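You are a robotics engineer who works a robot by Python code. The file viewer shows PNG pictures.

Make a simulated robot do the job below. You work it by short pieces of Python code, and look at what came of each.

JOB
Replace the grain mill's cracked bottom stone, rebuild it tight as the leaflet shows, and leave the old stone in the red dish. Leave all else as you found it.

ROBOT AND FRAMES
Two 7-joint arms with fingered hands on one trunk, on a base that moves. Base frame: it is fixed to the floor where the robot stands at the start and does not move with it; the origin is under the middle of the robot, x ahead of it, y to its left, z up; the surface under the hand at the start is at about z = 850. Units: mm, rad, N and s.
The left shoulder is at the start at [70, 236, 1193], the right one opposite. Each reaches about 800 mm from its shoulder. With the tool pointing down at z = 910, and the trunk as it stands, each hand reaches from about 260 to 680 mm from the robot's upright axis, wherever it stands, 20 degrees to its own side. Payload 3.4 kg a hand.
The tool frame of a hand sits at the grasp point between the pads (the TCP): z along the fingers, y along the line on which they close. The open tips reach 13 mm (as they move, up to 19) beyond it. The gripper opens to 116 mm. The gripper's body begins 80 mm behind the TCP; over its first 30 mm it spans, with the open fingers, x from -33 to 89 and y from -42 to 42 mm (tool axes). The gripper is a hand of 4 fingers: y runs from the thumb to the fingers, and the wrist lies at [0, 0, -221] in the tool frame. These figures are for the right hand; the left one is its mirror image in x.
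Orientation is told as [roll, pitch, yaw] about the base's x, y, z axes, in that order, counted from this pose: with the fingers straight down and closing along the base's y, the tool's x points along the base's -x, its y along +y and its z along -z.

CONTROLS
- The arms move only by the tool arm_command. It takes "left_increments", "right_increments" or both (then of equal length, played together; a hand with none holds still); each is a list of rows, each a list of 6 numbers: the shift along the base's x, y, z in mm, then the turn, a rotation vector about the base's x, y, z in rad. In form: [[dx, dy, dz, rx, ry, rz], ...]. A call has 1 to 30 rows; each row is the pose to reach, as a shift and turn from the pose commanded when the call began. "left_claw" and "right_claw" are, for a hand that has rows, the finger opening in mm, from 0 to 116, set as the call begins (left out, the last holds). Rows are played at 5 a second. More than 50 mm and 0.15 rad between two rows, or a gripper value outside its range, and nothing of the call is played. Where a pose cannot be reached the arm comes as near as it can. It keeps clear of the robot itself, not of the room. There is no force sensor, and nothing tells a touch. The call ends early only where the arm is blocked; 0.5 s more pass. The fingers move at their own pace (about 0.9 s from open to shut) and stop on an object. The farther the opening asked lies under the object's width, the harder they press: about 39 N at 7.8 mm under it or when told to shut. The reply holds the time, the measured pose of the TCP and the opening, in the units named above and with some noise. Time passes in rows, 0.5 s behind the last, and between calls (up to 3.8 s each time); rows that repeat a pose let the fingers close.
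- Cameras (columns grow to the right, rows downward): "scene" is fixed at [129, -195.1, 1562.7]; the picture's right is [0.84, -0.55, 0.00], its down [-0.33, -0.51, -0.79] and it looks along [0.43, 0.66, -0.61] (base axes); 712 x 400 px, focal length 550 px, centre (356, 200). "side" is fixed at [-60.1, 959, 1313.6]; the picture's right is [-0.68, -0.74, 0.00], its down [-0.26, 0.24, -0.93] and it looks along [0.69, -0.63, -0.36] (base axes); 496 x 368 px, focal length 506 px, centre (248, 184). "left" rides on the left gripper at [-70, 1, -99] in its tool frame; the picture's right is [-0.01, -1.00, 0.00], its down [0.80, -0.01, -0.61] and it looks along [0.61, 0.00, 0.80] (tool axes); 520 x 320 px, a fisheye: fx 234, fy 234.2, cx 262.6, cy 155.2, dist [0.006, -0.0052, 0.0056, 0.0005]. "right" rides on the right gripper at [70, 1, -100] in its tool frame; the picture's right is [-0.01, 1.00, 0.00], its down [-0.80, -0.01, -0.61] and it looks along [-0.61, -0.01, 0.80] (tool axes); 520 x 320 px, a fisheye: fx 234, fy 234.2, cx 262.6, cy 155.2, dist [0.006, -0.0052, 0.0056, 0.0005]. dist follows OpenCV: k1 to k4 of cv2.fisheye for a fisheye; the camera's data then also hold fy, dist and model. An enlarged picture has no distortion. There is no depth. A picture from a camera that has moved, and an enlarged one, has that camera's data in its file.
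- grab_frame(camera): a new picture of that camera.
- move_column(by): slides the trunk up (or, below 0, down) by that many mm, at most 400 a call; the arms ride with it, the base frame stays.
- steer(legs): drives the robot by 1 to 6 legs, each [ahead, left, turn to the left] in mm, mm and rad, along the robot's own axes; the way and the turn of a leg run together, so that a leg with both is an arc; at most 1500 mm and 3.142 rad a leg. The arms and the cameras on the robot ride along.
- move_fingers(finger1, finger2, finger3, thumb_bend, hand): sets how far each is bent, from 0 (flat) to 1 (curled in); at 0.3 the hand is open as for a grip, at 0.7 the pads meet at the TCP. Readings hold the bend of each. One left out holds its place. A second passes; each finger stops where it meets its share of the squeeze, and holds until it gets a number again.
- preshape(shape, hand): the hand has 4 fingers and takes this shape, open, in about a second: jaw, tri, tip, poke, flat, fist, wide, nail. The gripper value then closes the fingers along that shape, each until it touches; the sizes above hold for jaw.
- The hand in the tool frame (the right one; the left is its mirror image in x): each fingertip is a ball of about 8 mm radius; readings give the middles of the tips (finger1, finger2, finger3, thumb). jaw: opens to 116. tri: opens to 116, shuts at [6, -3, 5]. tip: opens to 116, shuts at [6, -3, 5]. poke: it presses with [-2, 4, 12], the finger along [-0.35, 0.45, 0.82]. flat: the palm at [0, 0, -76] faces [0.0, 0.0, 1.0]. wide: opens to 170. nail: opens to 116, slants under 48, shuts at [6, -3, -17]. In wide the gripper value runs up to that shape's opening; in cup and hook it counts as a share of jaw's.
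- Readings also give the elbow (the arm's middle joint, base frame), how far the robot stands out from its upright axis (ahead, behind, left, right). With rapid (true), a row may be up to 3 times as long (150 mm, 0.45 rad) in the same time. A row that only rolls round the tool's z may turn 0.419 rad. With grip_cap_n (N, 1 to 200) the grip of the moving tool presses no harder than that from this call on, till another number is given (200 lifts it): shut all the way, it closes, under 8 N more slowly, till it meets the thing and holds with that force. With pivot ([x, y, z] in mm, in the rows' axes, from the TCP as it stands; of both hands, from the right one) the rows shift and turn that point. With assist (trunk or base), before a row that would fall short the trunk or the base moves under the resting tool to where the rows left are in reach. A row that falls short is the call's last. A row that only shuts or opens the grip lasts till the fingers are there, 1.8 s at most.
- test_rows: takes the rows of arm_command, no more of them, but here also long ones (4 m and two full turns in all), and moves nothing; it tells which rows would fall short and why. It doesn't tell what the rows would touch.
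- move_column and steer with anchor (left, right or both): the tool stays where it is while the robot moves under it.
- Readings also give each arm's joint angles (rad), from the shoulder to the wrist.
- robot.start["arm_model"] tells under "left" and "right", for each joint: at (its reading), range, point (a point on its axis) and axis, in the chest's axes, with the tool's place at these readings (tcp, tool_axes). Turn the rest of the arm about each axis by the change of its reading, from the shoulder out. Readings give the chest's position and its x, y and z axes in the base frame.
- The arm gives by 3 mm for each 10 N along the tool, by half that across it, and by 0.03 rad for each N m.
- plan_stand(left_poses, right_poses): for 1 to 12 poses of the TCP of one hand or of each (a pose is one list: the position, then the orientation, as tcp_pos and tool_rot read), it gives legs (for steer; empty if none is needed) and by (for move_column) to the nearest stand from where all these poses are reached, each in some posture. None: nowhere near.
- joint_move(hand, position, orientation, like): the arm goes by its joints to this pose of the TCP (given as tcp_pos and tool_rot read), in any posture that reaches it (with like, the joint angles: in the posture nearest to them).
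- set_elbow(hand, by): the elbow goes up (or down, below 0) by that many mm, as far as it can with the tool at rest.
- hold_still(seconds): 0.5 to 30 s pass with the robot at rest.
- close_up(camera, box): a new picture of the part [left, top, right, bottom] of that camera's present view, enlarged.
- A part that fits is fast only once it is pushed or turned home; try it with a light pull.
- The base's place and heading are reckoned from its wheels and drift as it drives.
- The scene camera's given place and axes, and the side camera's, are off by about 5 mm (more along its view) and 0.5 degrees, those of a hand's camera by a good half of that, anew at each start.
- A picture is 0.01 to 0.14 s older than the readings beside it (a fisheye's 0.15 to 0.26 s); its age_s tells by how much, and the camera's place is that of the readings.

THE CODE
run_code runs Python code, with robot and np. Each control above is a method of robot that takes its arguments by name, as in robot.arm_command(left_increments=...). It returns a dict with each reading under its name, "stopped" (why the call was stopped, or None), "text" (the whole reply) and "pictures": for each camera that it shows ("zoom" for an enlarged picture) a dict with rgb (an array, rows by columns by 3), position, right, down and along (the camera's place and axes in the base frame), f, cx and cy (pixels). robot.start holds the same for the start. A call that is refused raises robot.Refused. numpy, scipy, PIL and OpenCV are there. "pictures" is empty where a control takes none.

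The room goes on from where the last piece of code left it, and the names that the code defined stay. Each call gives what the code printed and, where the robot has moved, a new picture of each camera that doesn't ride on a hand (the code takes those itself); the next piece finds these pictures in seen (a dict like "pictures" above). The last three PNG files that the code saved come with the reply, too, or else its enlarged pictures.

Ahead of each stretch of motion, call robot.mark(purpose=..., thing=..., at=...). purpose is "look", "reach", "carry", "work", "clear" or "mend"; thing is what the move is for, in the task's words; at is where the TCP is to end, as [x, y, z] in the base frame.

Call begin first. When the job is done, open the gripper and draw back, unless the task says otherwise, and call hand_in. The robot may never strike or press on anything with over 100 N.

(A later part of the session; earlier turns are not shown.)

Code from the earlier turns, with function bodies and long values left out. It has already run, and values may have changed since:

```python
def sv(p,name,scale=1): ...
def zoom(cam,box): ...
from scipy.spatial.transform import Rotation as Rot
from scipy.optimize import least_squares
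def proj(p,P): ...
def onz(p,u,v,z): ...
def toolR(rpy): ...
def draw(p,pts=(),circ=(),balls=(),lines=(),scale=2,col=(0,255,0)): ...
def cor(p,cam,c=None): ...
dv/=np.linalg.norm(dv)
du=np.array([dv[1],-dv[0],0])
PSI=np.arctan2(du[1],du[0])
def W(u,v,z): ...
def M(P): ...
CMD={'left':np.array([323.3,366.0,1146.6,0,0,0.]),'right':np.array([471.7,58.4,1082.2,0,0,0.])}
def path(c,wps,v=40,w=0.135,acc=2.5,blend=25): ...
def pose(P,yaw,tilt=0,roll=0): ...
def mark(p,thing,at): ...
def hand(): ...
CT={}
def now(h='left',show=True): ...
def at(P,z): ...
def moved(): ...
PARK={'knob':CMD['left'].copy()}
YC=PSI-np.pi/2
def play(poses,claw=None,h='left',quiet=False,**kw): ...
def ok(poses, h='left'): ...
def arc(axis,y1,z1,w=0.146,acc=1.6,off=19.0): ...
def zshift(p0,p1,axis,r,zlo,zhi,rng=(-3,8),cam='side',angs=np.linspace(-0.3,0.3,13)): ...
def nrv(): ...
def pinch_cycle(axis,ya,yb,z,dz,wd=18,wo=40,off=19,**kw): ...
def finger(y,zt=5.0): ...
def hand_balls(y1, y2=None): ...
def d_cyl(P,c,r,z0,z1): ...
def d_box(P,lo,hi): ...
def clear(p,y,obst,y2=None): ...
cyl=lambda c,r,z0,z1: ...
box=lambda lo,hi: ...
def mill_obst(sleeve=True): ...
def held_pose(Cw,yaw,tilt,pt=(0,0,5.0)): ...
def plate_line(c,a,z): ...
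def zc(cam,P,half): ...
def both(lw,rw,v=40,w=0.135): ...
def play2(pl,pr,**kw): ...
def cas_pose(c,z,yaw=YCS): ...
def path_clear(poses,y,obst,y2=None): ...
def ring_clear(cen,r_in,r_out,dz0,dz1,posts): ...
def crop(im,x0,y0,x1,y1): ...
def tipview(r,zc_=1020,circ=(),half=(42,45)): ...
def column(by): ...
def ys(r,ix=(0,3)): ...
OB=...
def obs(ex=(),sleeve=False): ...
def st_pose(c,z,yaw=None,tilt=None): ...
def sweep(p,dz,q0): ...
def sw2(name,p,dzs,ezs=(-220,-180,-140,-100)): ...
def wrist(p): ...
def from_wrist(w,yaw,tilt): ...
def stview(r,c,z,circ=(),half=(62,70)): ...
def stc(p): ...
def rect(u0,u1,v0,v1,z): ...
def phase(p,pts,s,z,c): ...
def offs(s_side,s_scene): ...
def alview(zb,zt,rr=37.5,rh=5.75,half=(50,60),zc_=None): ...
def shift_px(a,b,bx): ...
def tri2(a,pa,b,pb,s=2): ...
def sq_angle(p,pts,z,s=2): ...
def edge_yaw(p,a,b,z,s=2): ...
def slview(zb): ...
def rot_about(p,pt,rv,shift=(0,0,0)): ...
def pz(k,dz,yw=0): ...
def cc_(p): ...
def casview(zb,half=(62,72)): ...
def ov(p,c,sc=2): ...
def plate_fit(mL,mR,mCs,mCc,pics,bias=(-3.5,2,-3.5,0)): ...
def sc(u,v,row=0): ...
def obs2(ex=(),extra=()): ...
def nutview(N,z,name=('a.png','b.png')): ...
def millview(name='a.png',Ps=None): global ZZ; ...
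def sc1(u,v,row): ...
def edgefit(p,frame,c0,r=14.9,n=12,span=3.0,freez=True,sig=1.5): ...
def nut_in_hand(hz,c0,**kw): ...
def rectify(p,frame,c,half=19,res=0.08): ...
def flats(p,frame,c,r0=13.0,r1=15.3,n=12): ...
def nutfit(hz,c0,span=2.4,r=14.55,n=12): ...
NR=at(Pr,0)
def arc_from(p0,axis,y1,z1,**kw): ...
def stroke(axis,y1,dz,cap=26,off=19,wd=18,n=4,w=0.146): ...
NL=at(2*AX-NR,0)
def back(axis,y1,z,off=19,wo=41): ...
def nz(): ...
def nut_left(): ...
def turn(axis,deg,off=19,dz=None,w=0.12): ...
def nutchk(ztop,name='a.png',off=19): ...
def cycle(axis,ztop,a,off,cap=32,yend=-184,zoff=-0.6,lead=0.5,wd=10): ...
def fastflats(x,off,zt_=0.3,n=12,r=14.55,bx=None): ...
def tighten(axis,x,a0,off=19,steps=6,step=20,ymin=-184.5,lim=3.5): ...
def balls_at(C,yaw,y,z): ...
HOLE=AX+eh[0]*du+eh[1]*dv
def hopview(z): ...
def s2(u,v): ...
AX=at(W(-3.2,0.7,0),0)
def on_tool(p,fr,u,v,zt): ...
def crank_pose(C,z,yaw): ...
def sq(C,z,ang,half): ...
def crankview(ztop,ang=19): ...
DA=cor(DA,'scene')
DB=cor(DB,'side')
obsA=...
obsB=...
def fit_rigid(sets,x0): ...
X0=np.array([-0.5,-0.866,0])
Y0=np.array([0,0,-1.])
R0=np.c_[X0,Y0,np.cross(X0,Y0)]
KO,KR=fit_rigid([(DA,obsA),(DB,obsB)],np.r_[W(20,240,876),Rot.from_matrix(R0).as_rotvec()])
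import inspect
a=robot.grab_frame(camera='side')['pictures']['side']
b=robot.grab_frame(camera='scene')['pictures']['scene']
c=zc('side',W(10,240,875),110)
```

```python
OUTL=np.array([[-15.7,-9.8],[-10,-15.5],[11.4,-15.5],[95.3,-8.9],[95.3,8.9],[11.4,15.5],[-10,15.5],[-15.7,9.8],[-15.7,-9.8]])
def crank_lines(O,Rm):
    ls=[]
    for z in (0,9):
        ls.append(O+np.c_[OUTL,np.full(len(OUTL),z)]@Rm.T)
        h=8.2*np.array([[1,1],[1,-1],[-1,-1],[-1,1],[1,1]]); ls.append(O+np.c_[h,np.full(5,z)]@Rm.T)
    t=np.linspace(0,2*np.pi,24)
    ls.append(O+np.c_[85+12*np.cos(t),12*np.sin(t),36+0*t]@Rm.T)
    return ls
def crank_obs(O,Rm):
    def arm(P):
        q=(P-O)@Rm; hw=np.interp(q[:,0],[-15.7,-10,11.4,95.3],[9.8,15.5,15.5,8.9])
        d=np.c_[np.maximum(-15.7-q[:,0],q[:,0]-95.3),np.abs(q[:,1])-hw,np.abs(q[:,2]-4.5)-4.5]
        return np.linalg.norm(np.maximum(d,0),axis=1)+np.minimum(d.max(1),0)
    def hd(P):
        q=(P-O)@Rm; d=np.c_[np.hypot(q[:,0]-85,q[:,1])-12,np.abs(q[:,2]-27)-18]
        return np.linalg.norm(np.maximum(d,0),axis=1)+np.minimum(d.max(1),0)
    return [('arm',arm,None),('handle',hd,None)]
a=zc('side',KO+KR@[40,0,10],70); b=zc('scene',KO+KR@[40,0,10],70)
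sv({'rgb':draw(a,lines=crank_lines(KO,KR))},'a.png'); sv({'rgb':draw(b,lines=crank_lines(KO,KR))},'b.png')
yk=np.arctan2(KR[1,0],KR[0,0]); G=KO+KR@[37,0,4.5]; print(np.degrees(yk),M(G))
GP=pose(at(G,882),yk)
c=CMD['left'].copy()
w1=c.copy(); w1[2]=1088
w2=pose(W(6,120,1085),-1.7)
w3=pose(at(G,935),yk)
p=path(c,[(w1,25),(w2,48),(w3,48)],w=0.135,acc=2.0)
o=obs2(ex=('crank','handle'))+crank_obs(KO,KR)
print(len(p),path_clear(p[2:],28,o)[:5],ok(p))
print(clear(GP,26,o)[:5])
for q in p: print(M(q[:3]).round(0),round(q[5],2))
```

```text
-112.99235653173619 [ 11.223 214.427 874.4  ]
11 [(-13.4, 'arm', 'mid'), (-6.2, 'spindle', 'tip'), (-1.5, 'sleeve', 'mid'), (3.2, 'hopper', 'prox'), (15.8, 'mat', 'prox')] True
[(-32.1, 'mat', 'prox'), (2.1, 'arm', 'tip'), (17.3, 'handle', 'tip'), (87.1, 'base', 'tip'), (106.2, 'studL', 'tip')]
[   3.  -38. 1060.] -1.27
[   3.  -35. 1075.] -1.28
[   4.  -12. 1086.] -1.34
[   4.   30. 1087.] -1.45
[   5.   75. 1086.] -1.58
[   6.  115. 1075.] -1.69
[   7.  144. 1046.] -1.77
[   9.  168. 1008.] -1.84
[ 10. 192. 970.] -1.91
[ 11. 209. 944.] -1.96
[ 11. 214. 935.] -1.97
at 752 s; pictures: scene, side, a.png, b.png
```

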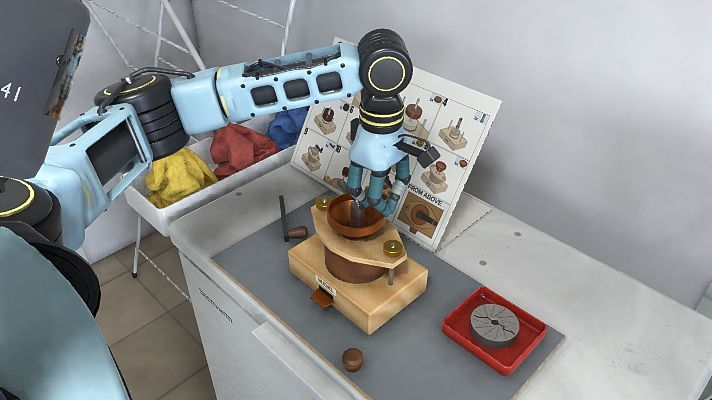

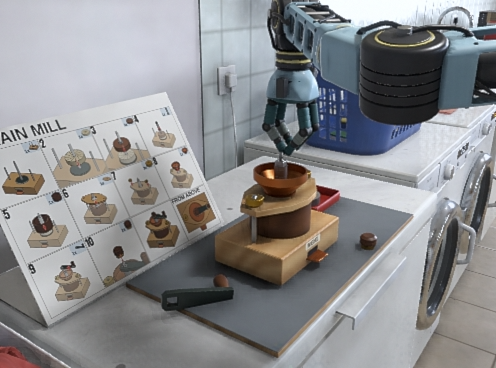

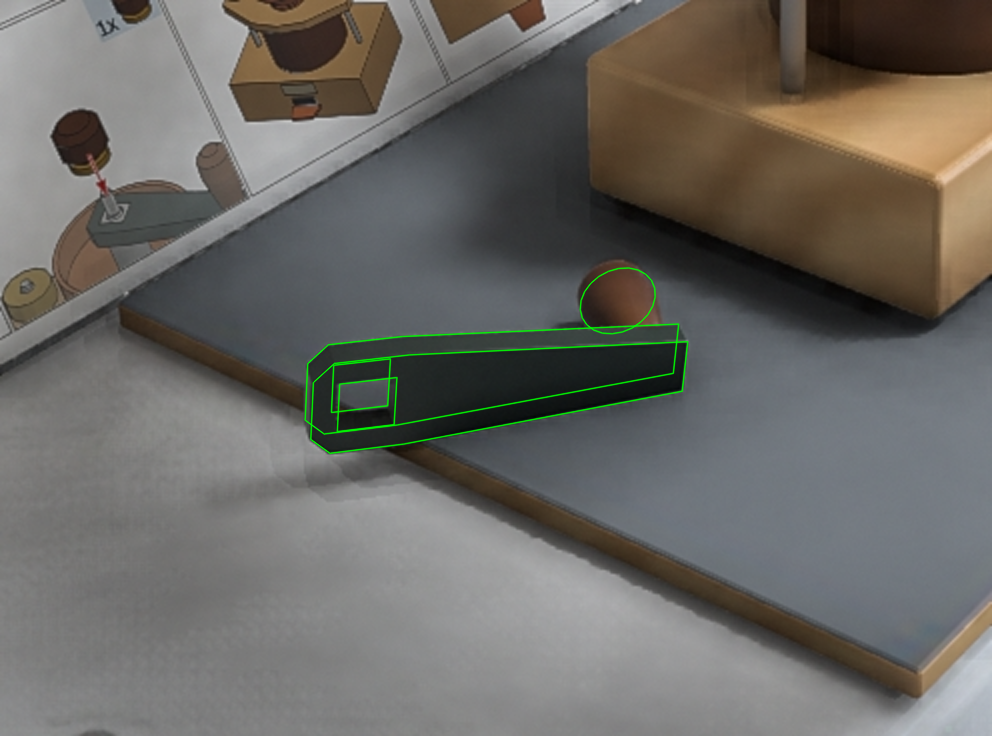

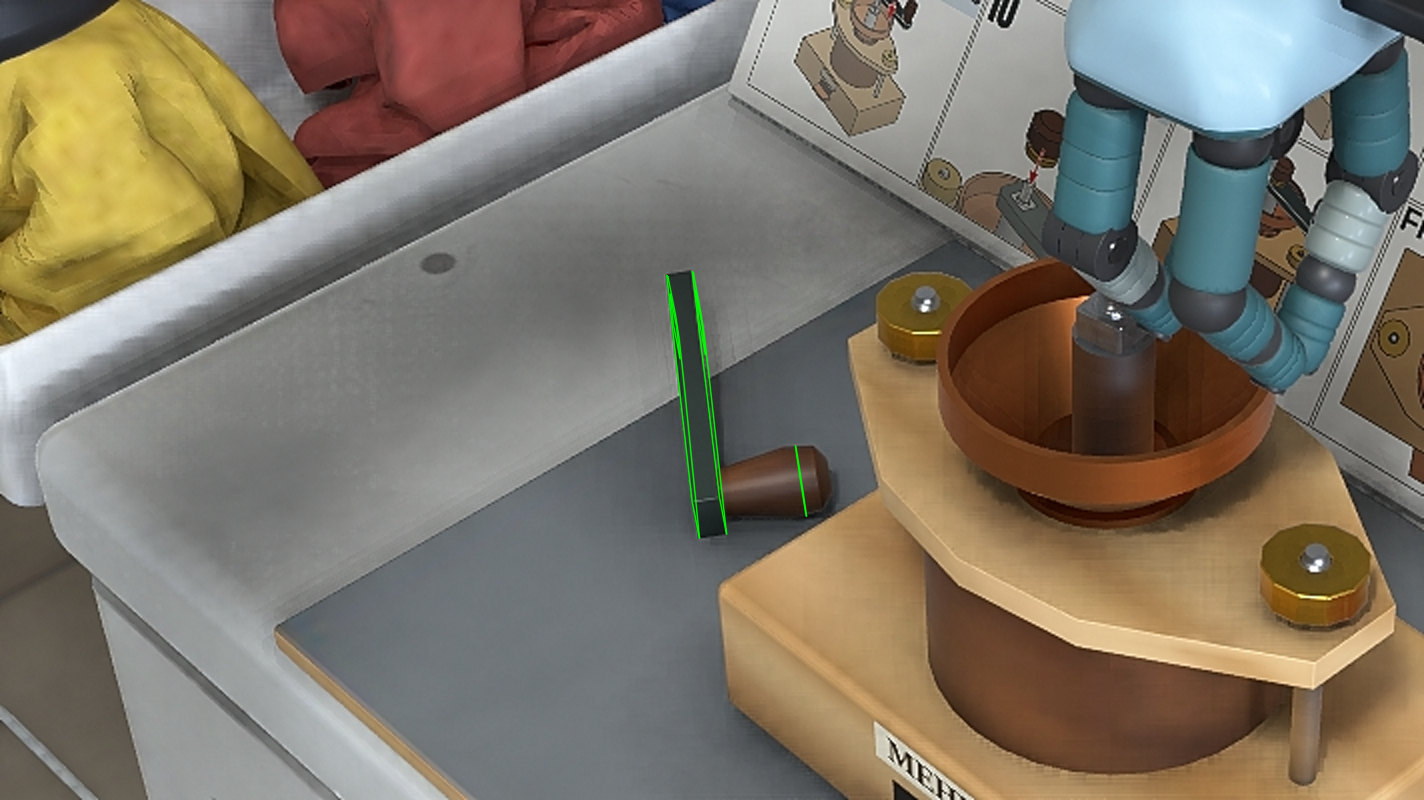

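```python
for y in (8,15,26,40,66): print(y,finger(y))
```

```text
8 (array([ 27., -80.]), array([ 36.356, -34.962]), array([8., 5.]))
15 (array([ 27., -80.]), array([ 41.367, -36.301]), array([15.,  5.]))
26 (array([ 27., -80.]), array([ 47.712, -38.927]), array([26.,  5.]))
40 (array([ 27., -80.]), array([ 53.198, -42.189]), array([40.,  5.]))
66 (array([ 27., -80.]), array([ 53.451, -42.366]), array([66.,  5.]))
at 752 s; pictures: none, as the robot has not moved
```

```python
print(R0); print(CT['left']); print(PSI,du,dv,YC,AX,M(AX),NL,NR,HOLE,PARK if 'PARK' in globals() else None)
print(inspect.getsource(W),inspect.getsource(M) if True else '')
import re
allsrc={}
for n,f in list(globals().items()):
    if inspect.isfunction(f):
        try: allsrc[n]=inspect.getsource(f)
        except Exception: pass
print([n for n,s in allsrc.items() if re.search(r'\bR0\b',s)])
```

```text
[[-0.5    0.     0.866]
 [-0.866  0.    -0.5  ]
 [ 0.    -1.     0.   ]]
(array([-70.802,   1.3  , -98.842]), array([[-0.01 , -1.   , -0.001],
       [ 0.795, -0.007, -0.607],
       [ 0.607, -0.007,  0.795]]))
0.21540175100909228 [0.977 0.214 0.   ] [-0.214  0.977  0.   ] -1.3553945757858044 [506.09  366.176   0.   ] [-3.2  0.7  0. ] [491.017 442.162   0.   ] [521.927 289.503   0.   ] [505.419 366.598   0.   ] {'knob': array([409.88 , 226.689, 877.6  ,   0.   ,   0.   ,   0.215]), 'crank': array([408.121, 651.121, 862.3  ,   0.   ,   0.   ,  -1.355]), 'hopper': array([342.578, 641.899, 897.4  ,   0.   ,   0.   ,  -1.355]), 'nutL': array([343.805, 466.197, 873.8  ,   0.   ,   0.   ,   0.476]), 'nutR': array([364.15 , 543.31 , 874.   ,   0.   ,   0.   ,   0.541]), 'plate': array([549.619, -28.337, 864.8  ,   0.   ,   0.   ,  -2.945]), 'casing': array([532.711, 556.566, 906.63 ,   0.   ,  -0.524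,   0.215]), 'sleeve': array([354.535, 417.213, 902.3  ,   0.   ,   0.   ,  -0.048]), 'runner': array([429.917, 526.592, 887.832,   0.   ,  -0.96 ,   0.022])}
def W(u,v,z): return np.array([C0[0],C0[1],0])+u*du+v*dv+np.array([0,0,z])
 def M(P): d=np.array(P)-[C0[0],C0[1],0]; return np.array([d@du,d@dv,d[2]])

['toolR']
at 752 s; pictures: none, as the robot has not moved
```

```python
R0=np.diag([-1.,1,-1])
now()
print(len(p),path_clear(p[2:],28,o)[:5])
print(clear(GP,26,o)[:5])
for q in p[:5]: print(M(q[:3]).round(0),clear(q,8,o)[:2],clear(q,28,o)[:2])
print(clear(c,8,o)[:3],clear(c,28,o)[:3])
```

```text
now M [   2.6  -36.8 1055.8] err [-0.7  1.3  0.8] [ 0.004 -0.001 -0.002]
11 [(24.0, 'spindle', 'tip'), (35.2, 'sleeve', 'tip'), (36.8, 'arm', 'tip'), (42.3, 'plate', 'tip'), (43.2, 'nutL', 'tip')]
[(9.4, 'handle', 'tip'), (10.0, 'mat', 'tip'), (13.1, 'arm', 'tip'), (41.5, 'plate', 'cam'), (47.0, 'nutL', 'cam')]
[   3.  -38. 1060.] [(8.0, 'spindle', 'tip'), (10.8, 'sleeve', 'tip')] [(18.4, 'sleeve', 'tip'), (19.4, 'spindle', 'tip')]
[   3.  -35. 1075.] [(12.1, 'spindle', 'tip'), (23.4, 'sleeve', 'tip')] [(21.3, 'spindle', 'tip'), (27.7, 'sleeve', 'tip')]
[   4.  -12. 1086.] [(18.9, 'spindle', 'tip'), (33.9, 'sleeve', 'tip')] [(24.0, 'spindle', 'tip'), (35.2, 'sleeve', 'tip')]
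[   4.   30. 1087.] [(20.5, 'spindle', 'tip'), (34.7, 'sleeve', 'tip')] [(26.8, 'spindle', 'tip'), (37.0, 'sleeve', 'tip')]
[   5.   75. 1086.] [(49.4, 'spindle', 'tip'), (50.9, 'hopper', 'tip')] [(51.5, 'hopper', 'tip'), (52.4, 'spindle', 'tip')]
[(6.4, 'sleeve', 'tip'), (8.0, 'spindle', 'tip'), (19.5, 'hopper', 'tip')] [(15.4, 'sleeve', 'tip'), (19.4, 'spindle', 'tip'), (19.5, 'hopper', 'tip')]
at 752 s; pictures: none, as the robot has not moved
```

```python
mark('mend','crank',GP)
w3=pose(at(G,918),yk)
p=path(c,[(w1,25),(w2,48),(pose(at(G,950),yk),48),(w3,25)],w=0.135,acc=2.0)
print(path_clear(p,26,o)[:3])
r=play(p,claw=36)
h=hand(); P_,Rt_=now()
sv({'rgb':draw(h,lines=crank_lines(KO,KR),balls=balls_at(G,yk,26,877))},'h.png')
b=zc('scene',KO+KR@[40,0,10],70); sv({'rgb':draw(b,lines=crank_lines(KO,KR),scale=1)},'b.png')
```

```text
[(17.3, 'sleeve', 'tip'), (17.9, 'spindle', 'tip'), (22.0, 'arm', 'tip')]
t 754.6 M [ 11.8 214.6 917.8] yaw -1.972 err [ 0.5  0.3 -0.2] [ 0.001 -0.002  0.004] w 36.2 stop None
   j [1.063, 1.175, -1.201, 0.96, 1.473, -1.374, -0.639] tips [[-18.8, 26.7, 5.4], [18.9, 26.0, 4.9], [18.4, -25.8, 5.0], [-19.0, -26.1, 4.5]]
now M [ 10.  216.3 918.1] err [-1.6  1.6  0.1] [ 0.    -0.004  0.004]
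at 755 s; pictures: scene, side, h.png, b.png
```

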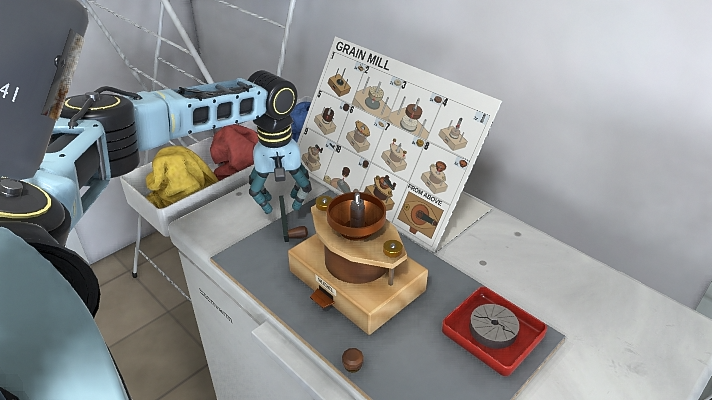

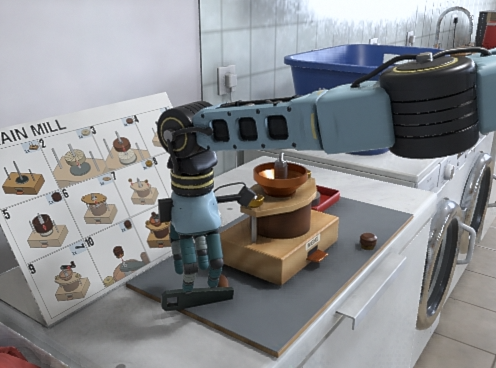

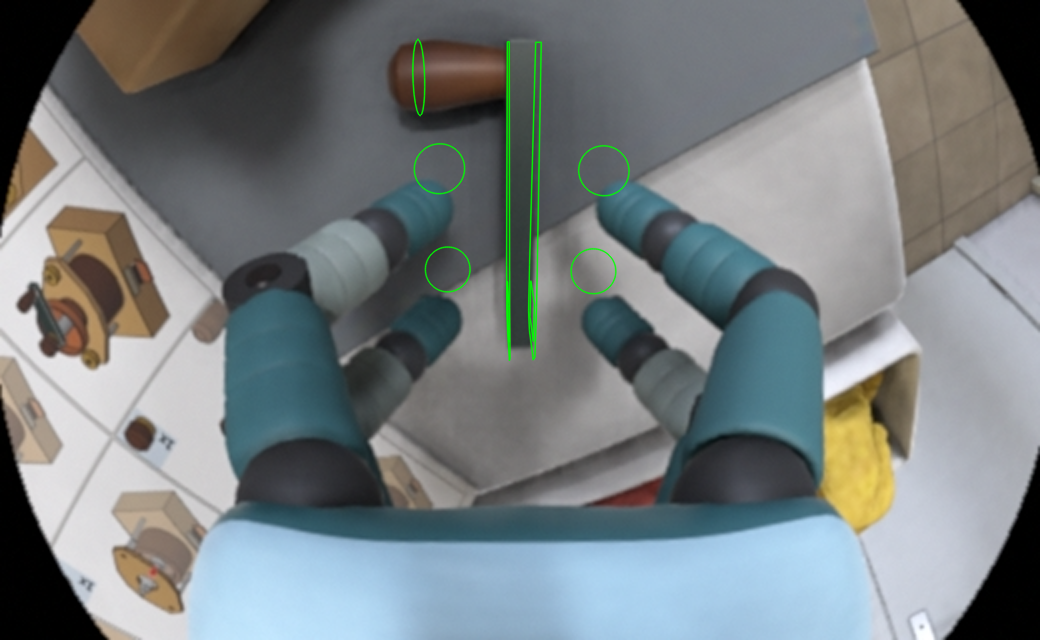

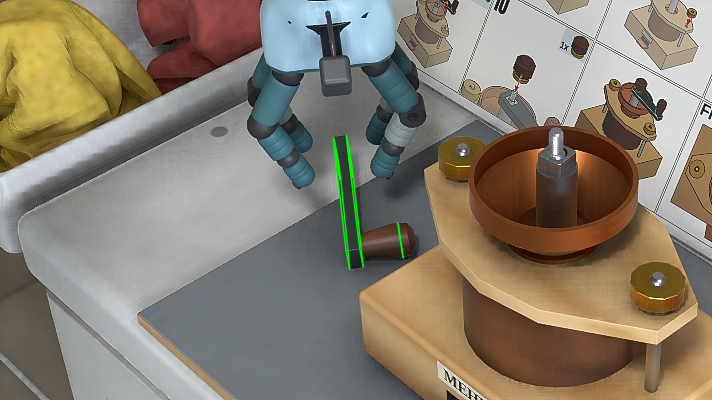

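```python
r=play(path(CMD['left'],[GP],v=18,acc=1.5),quiet=True)
r=play([GP]*4,claw=0,grip_cap_n=20)
h=hand(); P_,Rt_=now()
sv({'rgb':draw(h,lines=crank_lines(KO,KR))},'h.png')
a=zc('side',KO+KR@[40,0,10],70); sv({'rgb':draw(a,lines=crank_lines(KO,KR))},'a.png')
```

```text
t 757.7 M [ 11.2 214.1 880.8] yaw -1.972 err [ 0.1 -0.3 -1.2] [ 0.001 -0.002  0.004] w 5.2 stop None
   j [1.023, 1.105, -1.243, 0.852, 1.501, -1.281, -0.681] tips [[-18.8, 10.9, 4.2], [19.7, 9.3, 4.7], [19.6, -10.0, 4.5], [-18.9, -7.8, 4.5]]
now M [ 11.3 216.1 881. ] err [-0.3  1.6 -1. ] [ 0.002 -0.003  0.004]
at 758 s; pictures: scene, side, h.png, a.png
```

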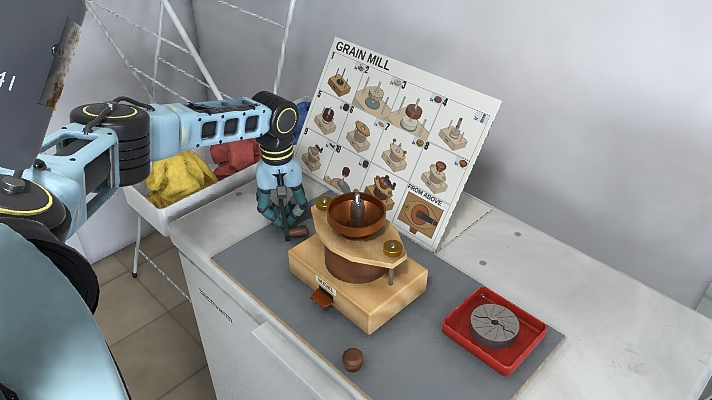

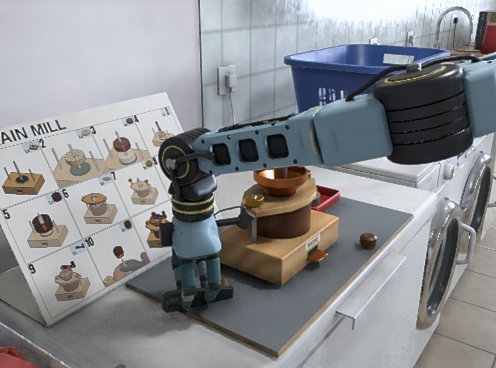

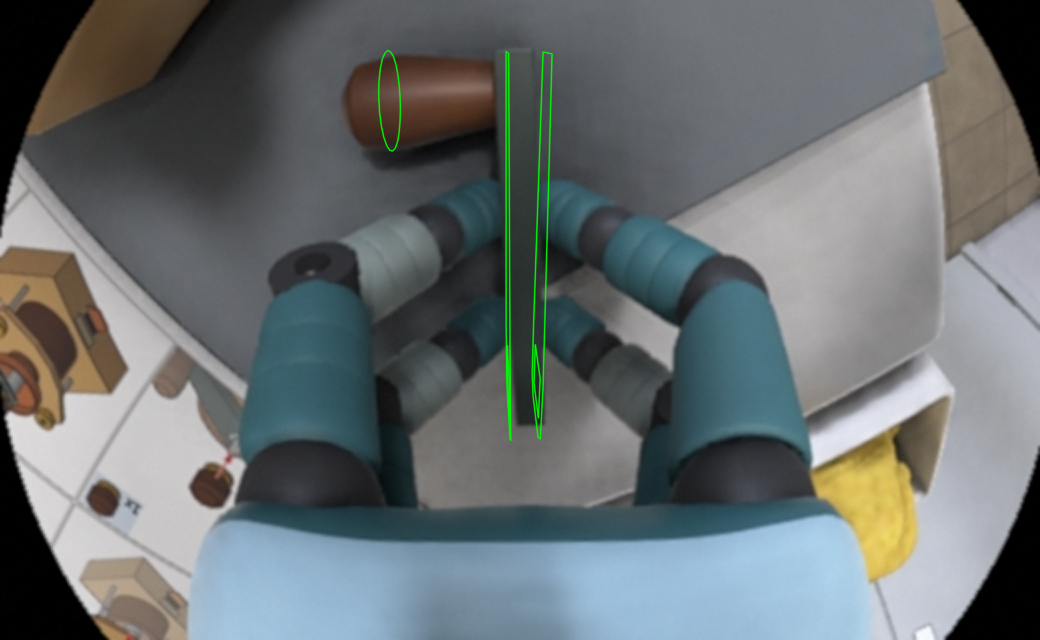

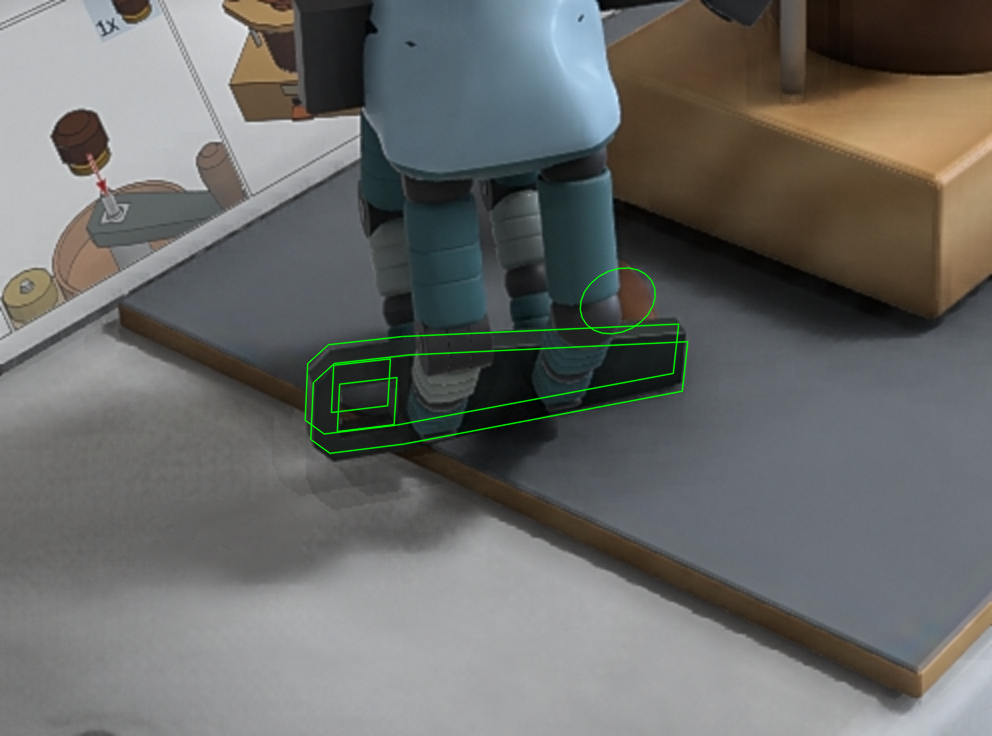

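```python
for px in [(668,218),(800,148),(925,84)]: print(M(onz(h,px[0]/2,px[1]/2,860.2)).round(1))
for px in [(122,306),(420,445),(918,670)]: print(M(onz(a,px[0]/2,px[1]/2,860.2)).round(1))
z1=zoom('left',[212,10,312,90]); z2=zoom('left',[222,160,312,230])
sv({'rgb':draw(z1,lines=crank_lines(KO,KR))},'a.png'); sv({'rgb':draw(z2,lines=crank_lines(KO,KR))},'b.png')
b=zc('scene',KO+KR@[40,0,10],50); sv({'rgb':draw(b,lines=crank_lines(KO,KR))},'c.png')
```

```text
[-29.9 228.4 860.2]
[-75.8 229.  860.2]
[-128.9  230.1  860.2]
[146.8 234.5 860.2]
[ 20.5 235.3 860.2]
[-148.3  234.   860.2]
at 758 s; pictures: a.png, b.png, c.png
```

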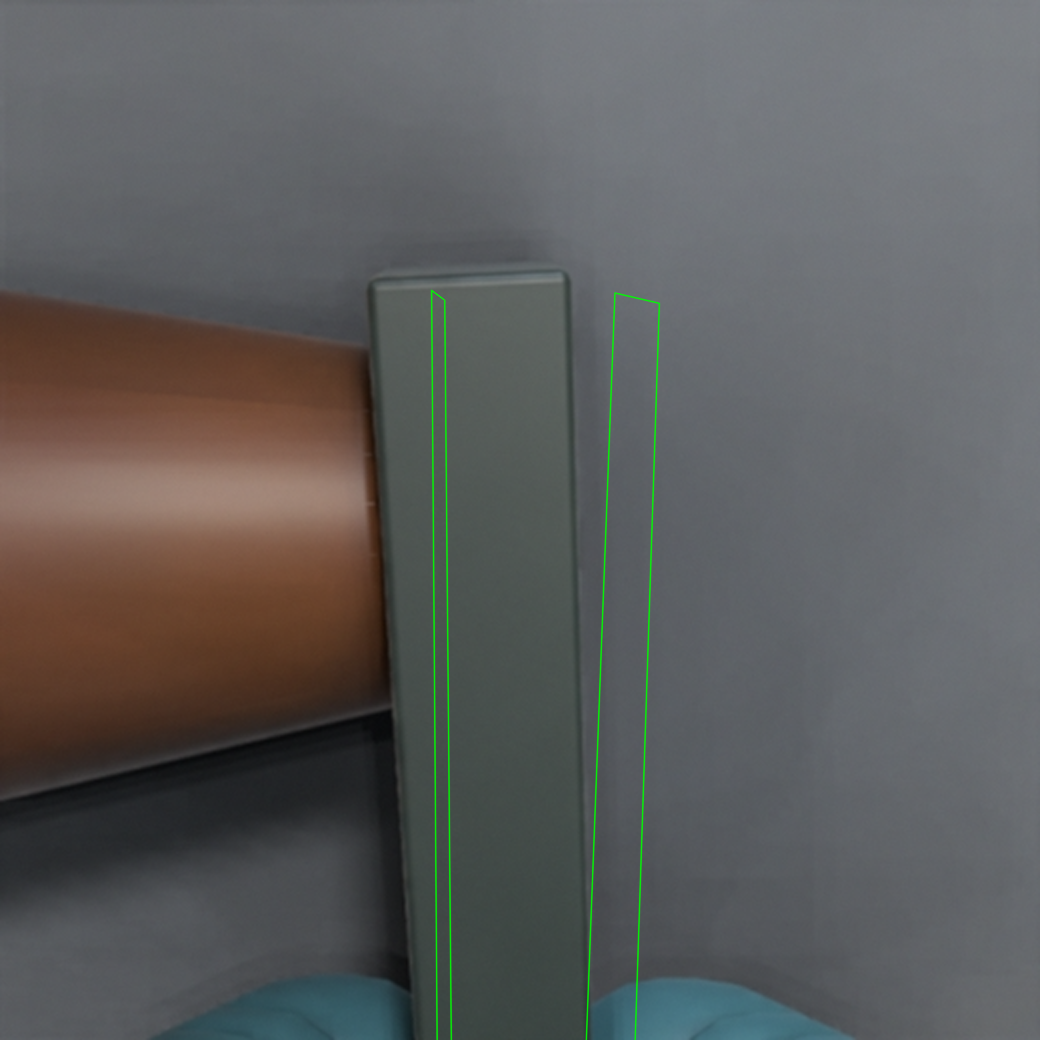

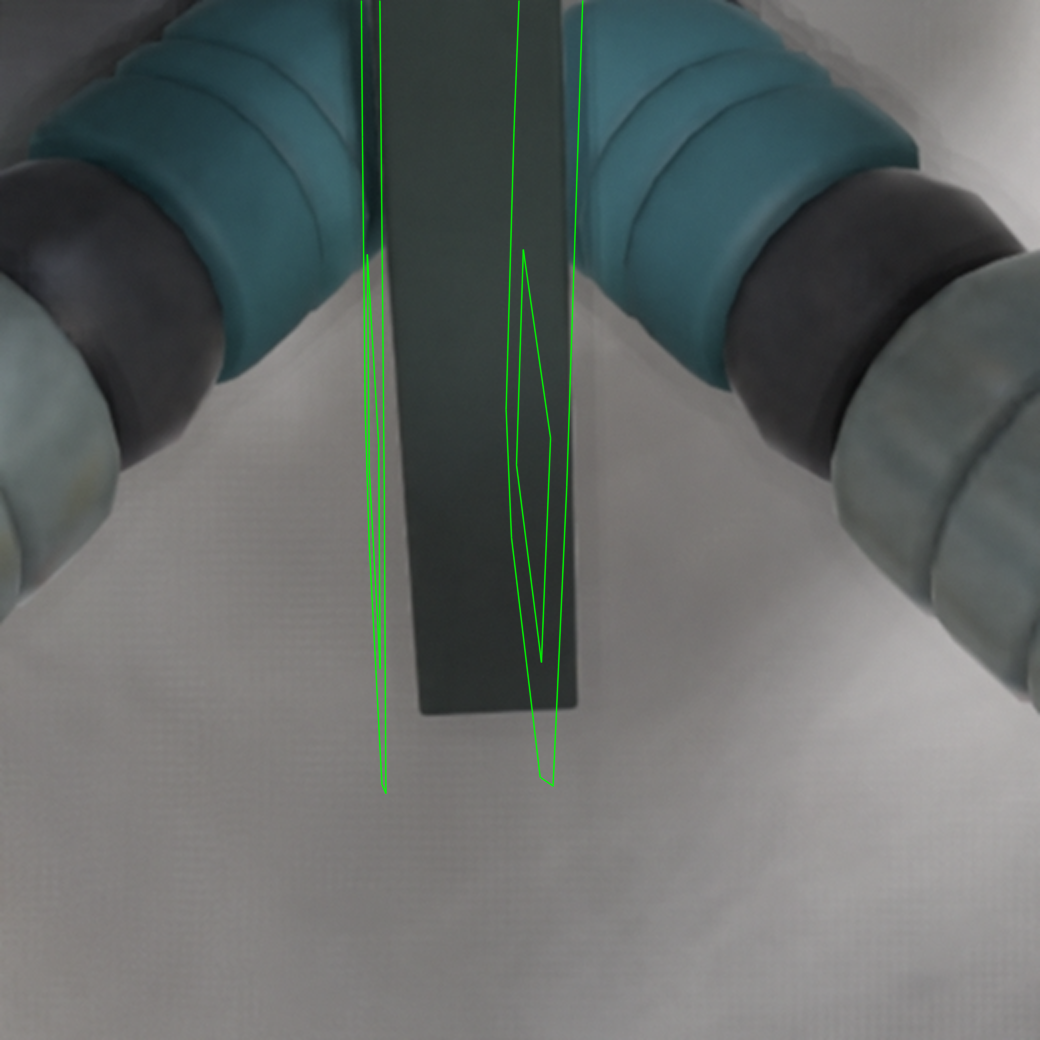

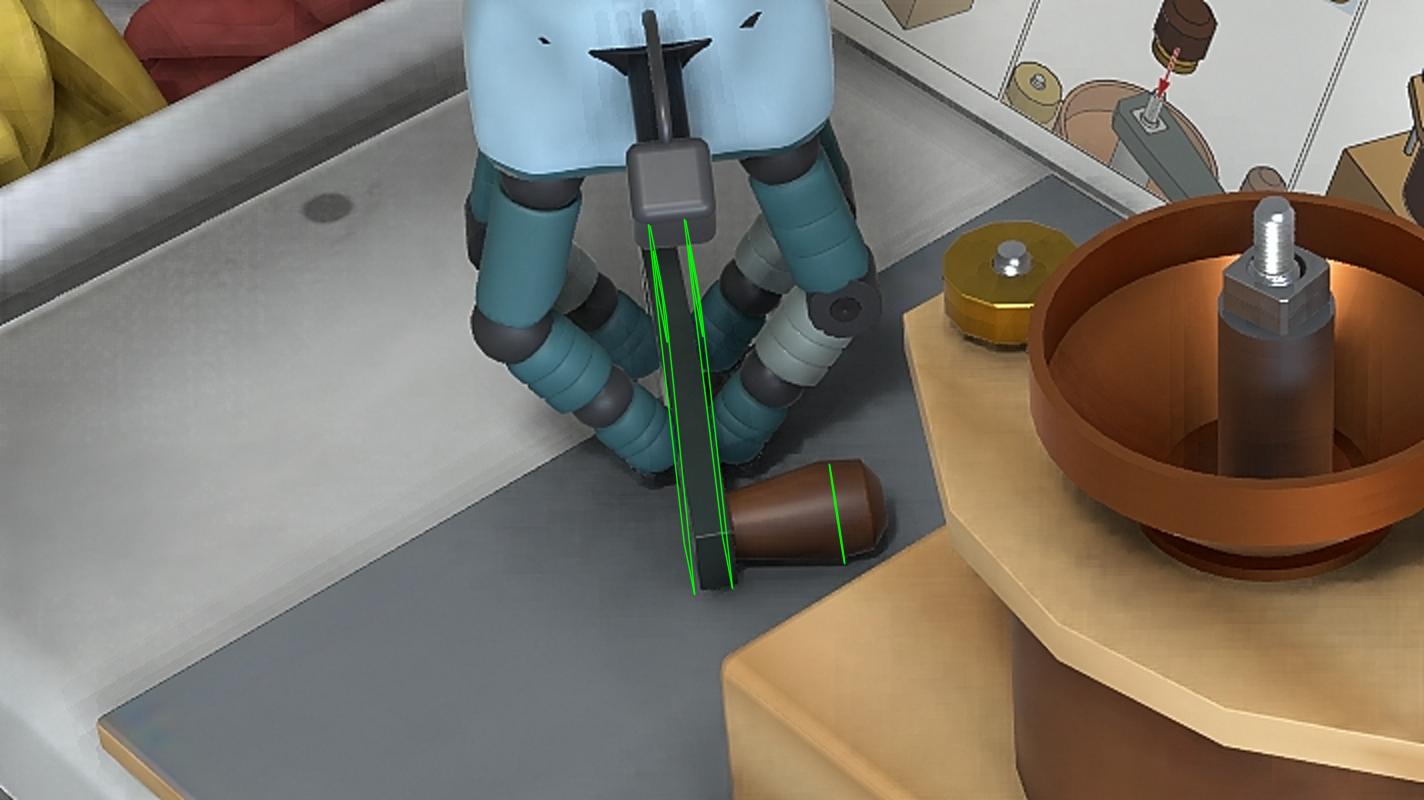

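```python
x0=np.r_[KO,Rot.from_matrix(KR).as_rotvec()]
KO2,KR2=fit_rigid([(z1,[((95.3,-8.9,9),(370,283)),((95.3,-8.9,0),(570,276))]),
 (z2,[((-10,-15.5,9),(421,713)),((-10,-15.5,0),(577,707))]),
 (b,[((95.3,-8.9,0),(696,537)),((95.3,-8.9,9),(732,532)),((95.3,8.9,0),(700,589)),((95.3,8.9,9),(735,586))]),
 (a,[((-10,15.5,0),(332,460))])],x0)
print(M(KO2),KR2.round(3),np.degrees(np.arctan2(KR2[1,0],KR2[0,0])))
for X,Y in ((-10,15.5),(11.4,15.5),(72,10.7),(95.3,8.9)): print(X,M(KO2+KR2@[X,Y,0]).round(1),M(KO2+KR2@[X,Y,9]).round(1))
a2=zc('side',KO+KR@[40,0,10],55); sv({'rgb':draw(a2,lines=crank_lines(KO2,KR2))},'a.png')
```

```text
rms 5.67 12.0
[ 26.488 247.048 873.   ] [[-0.344  0.023  0.939]
 [-0.939  0.015 -0.344]
 [-0.022 -1.     0.017]] -110.12256999164856
-10 [ 32.3 255.6 857.7] [ 39.9 250.8 857.9]
11.4 [ 20.8 237.6 857.2] [ 28.4 232.8 857.4]
72 [-11.9 186.4 860.7] [ -4.3 181.6 860.8]
95.3 [-24.4 166.7 862. ] [-16.8 161.9 862.1]
at 758 s; pictures: a.png
```

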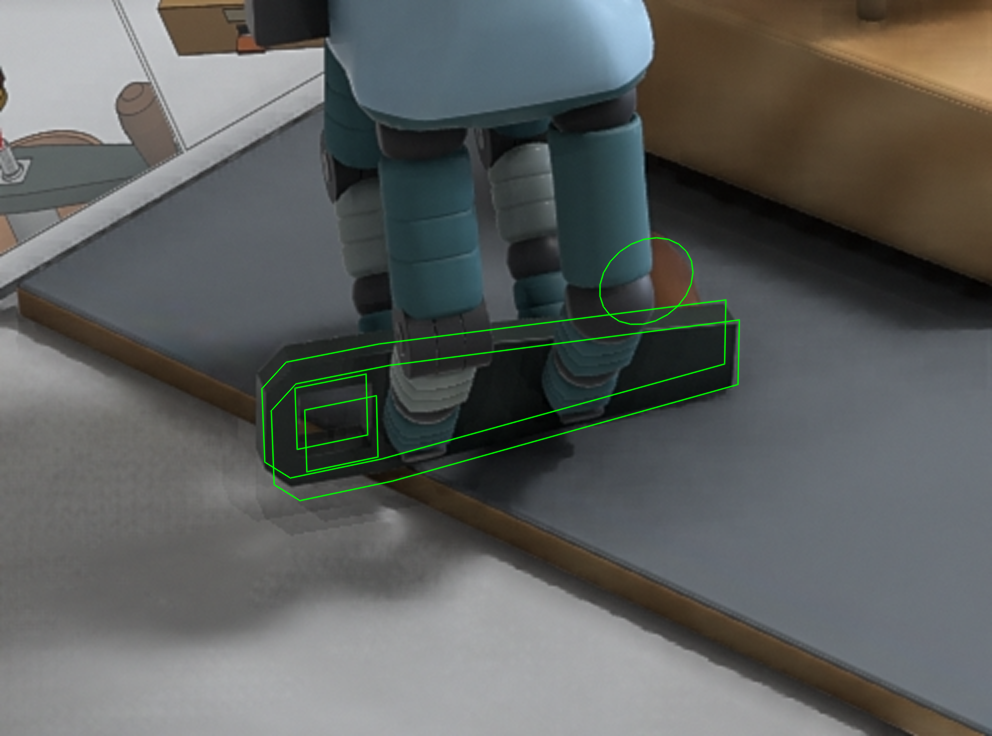

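```python
def frameof(p): return p[:3].copy(),toolR(p[3:])
sl=np.radians(-4.7); yk2=np.radians(-110.1)
Xd=np.array([np.cos(yk2)*np.cos(sl),np.sin(yk2)*np.cos(sl),np.sin(sl)]); Zd=np.array([-np.sin(yk2),np.cos(yk2),0]); Yd=np.cross(Zd,Xd)
KR3=np.c_[Xd,Yd,Zd]; KO3=at(KO2,876.6)
c=CMD['left'].copy(); O_,T_=frameof(c); kin_O=T_.T@(KO3-O_); kin_R=T_.T@KR3
def crank_at(p): O_,T_=frameof(p); return O_+T_@kin_O,T_@kin_R
def ground(P):
    m=np.array([M(q) for q in P]); return m[:,2]-np.where(m[:,1]<232,860.2,850.3)
BOT=np.array([[x,np.interp(x,[-15.7,-10,11.4,95.3],[9.8,15.5,15.5,8.9]),z] for x in np.linspace(-15.7,95.3,75) for z in (0,9)]+[[85,12,36]])
print(ground(KO3+BOT@KR3.T).min())
e=pose(c[:3],c[5]+(YC-yk2),tilt=np.radians(8.3)); O1,R1=crank_at(e)
e[:3]+=W(10,232,860.6)-(O1+R1@[72,10.7,4.5]); O1,R1=crank_at(e)
print(M(e[:3]),e[3:],[ground([O1+R1@q]).round(1) for q in ([-10,15.5,0],[11.4,15.5,0],[73,10.7,0],[85,12,36])])
up=c.copy(); up[2]+=9; ab=e.copy(); ab[2]+=10
p=path(c,[(up,10),(ab,18),(e,7)],w=0.13,acc=1.5)
for q in p:
    O1,R1=crank_at(q); print(M(q[:3]).round(1),ground(O1+BOT@R1.T).min().round(1))
print(ok(p)); SETP=e.copy()
```

```text
-2.524421875369967
[ 10.258 269.962 877.263] [ 0.    -0.145 -1.406] [array([0.4]), array([1.7]), array([0.5]), array([-0.3])]
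[ 11.2 214.4 884.8] 0.3
[ 11.2 218.1 889.7] 5.7
[ 11.  228.3 890.1] 7.2
[ 10.8 239.8 889.3] 7.6
[ 10.6 251.3 888.5] 8.2
[ 10.4 262.7 887.7] 9.2
[ 10.3 269.3 884.5] 6.8
[ 10.3 270.  879.2] 1.6
[ 10.3 270.  877.3] -0.3
left hand would fall short: row 6, 7, 8, 9 (row 6: the arm is stretched; short by 9.0 mm and 0.087 rad; the last pose is in reach with the trunk moved by -100.0 mm; with assist the robot looks for a place from which the rows are in reach)
left fingertips at the last pose, as now bent (base frame): [[474.0, 614.0, 876.0], [467.0, 651.0, 869.0], [449.0, 648.0, 870.0], [457.0, 611.0, 876.0]]
False
at 758 s; pictures: scene, side
```

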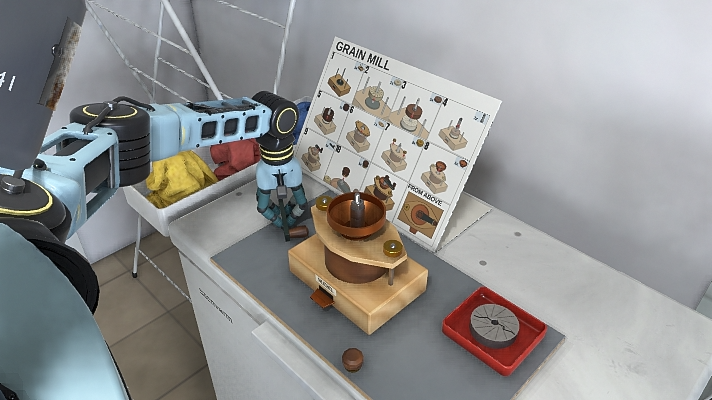

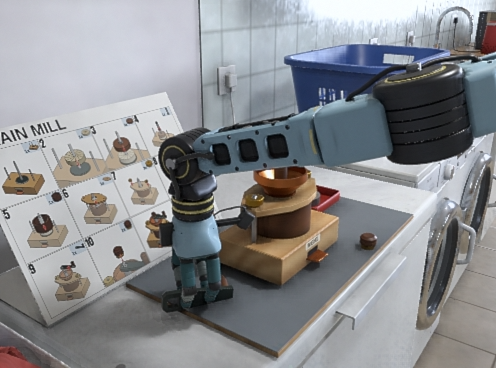

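```python
for uu in (-30,-55):
    e=pose(c[:3],c[5]+(YC-yk2),tilt=np.radians(8.3)); O1,R1=crank_at(e)
    e[:3]+=W(uu,232,861.0)-(O1+R1@[72,10.7,4.5]); O1,R1=crank_at(e)
    up=c.copy(); up[2]+=10; ab=e.copy(); ab[2]+=10
    p=path(c,[(up,10),(ab,22),(e,7)],w=0.13,acc=1.5)
    print(uu,ok(p),[ground(crank_at(q)[0]+BOT@crank_at(q)[1].T).min().round(1) for q in p])
    e2=e.copy(); e2[:3]+=25*du+[0,0,-8]; print(ok(p+[e2]))
```

```text
-30 True [np.float64(0.4), np.float64(6.3), np.float64(8.1), np.float64(8.4), np.float64(8.7), np.float64(9.7), np.float64(7.4), np.float64(2.0), np.float64(0.1)]
left hand would fall short: row 10 (row 10: the arm is stretched; short by 7.0 mm and 0.0 rad; the last pose is in reach with the trunk moved by -50.0 mm; with assist the robot looks for a place from which the rows are in reach)
left fingertips at the last pose, as now bent (base frame): [[460.0, 611.0, 868.0], [453.0, 647.0, 862.0], [434.0, 644.0, 863.0], [442.0, 608.0, 868.0]]
False
-55 True [np.float64(0.4), np.float64(6.3), np.float64(8.1), np.float64(8.4), np.float64(8.7), np.float64(9.7), np.float64(7.4), np.float64(2.0), np.float64(0.1)]
True
at 758 s; pictures: scene, side
```

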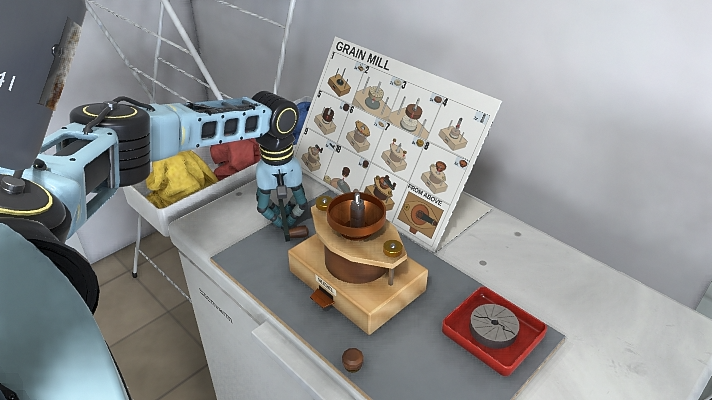

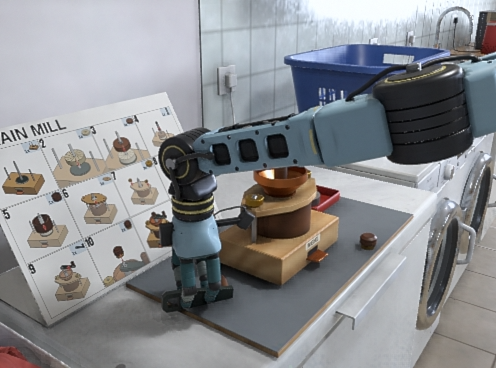

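```python
SETP=e.copy(); mark('mend','crank',SETP)
r=play(p)
h=hand(); P_,Rt_=now(); O1,R1=crank_at(CMD['left'])
sv({'rgb':draw(h,lines=crank_lines(O1,R1))},'h.png')
a=zc('side',O1+R1@[40,0,10],60); sv({'rgb':draw(a,lines=crank_lines(O1,R1))},'a.png')
b=zc('scene',O1+R1@[40,0,10],60); sv({'rgb':draw(b,lines=crank_lines(O1,R1))},'b.png')
```

```text
t 759.9 M [-53.8 270.9 878.2] yaw -1.406 err [0.7 1.1 0.5] [-0.001 -0.    -0.001] w 5.2 stop None
   j [0.836, 1.302, -1.166, 0.874, 1.777, -1.264, -0.358] tips [[-18.8, 10.9, 4.2], [19.7, 9.3, 4.7], [19.6, -10.0, 4.5], [-18.9, -7.8, 4.5]]
now M [-56.2 271.6 877.5] err [-1.8  1.3 -0.2] [0.002 0.001 0.   ]
at 760 s; pictures: scene, side, h.png, a.png, b.png
```

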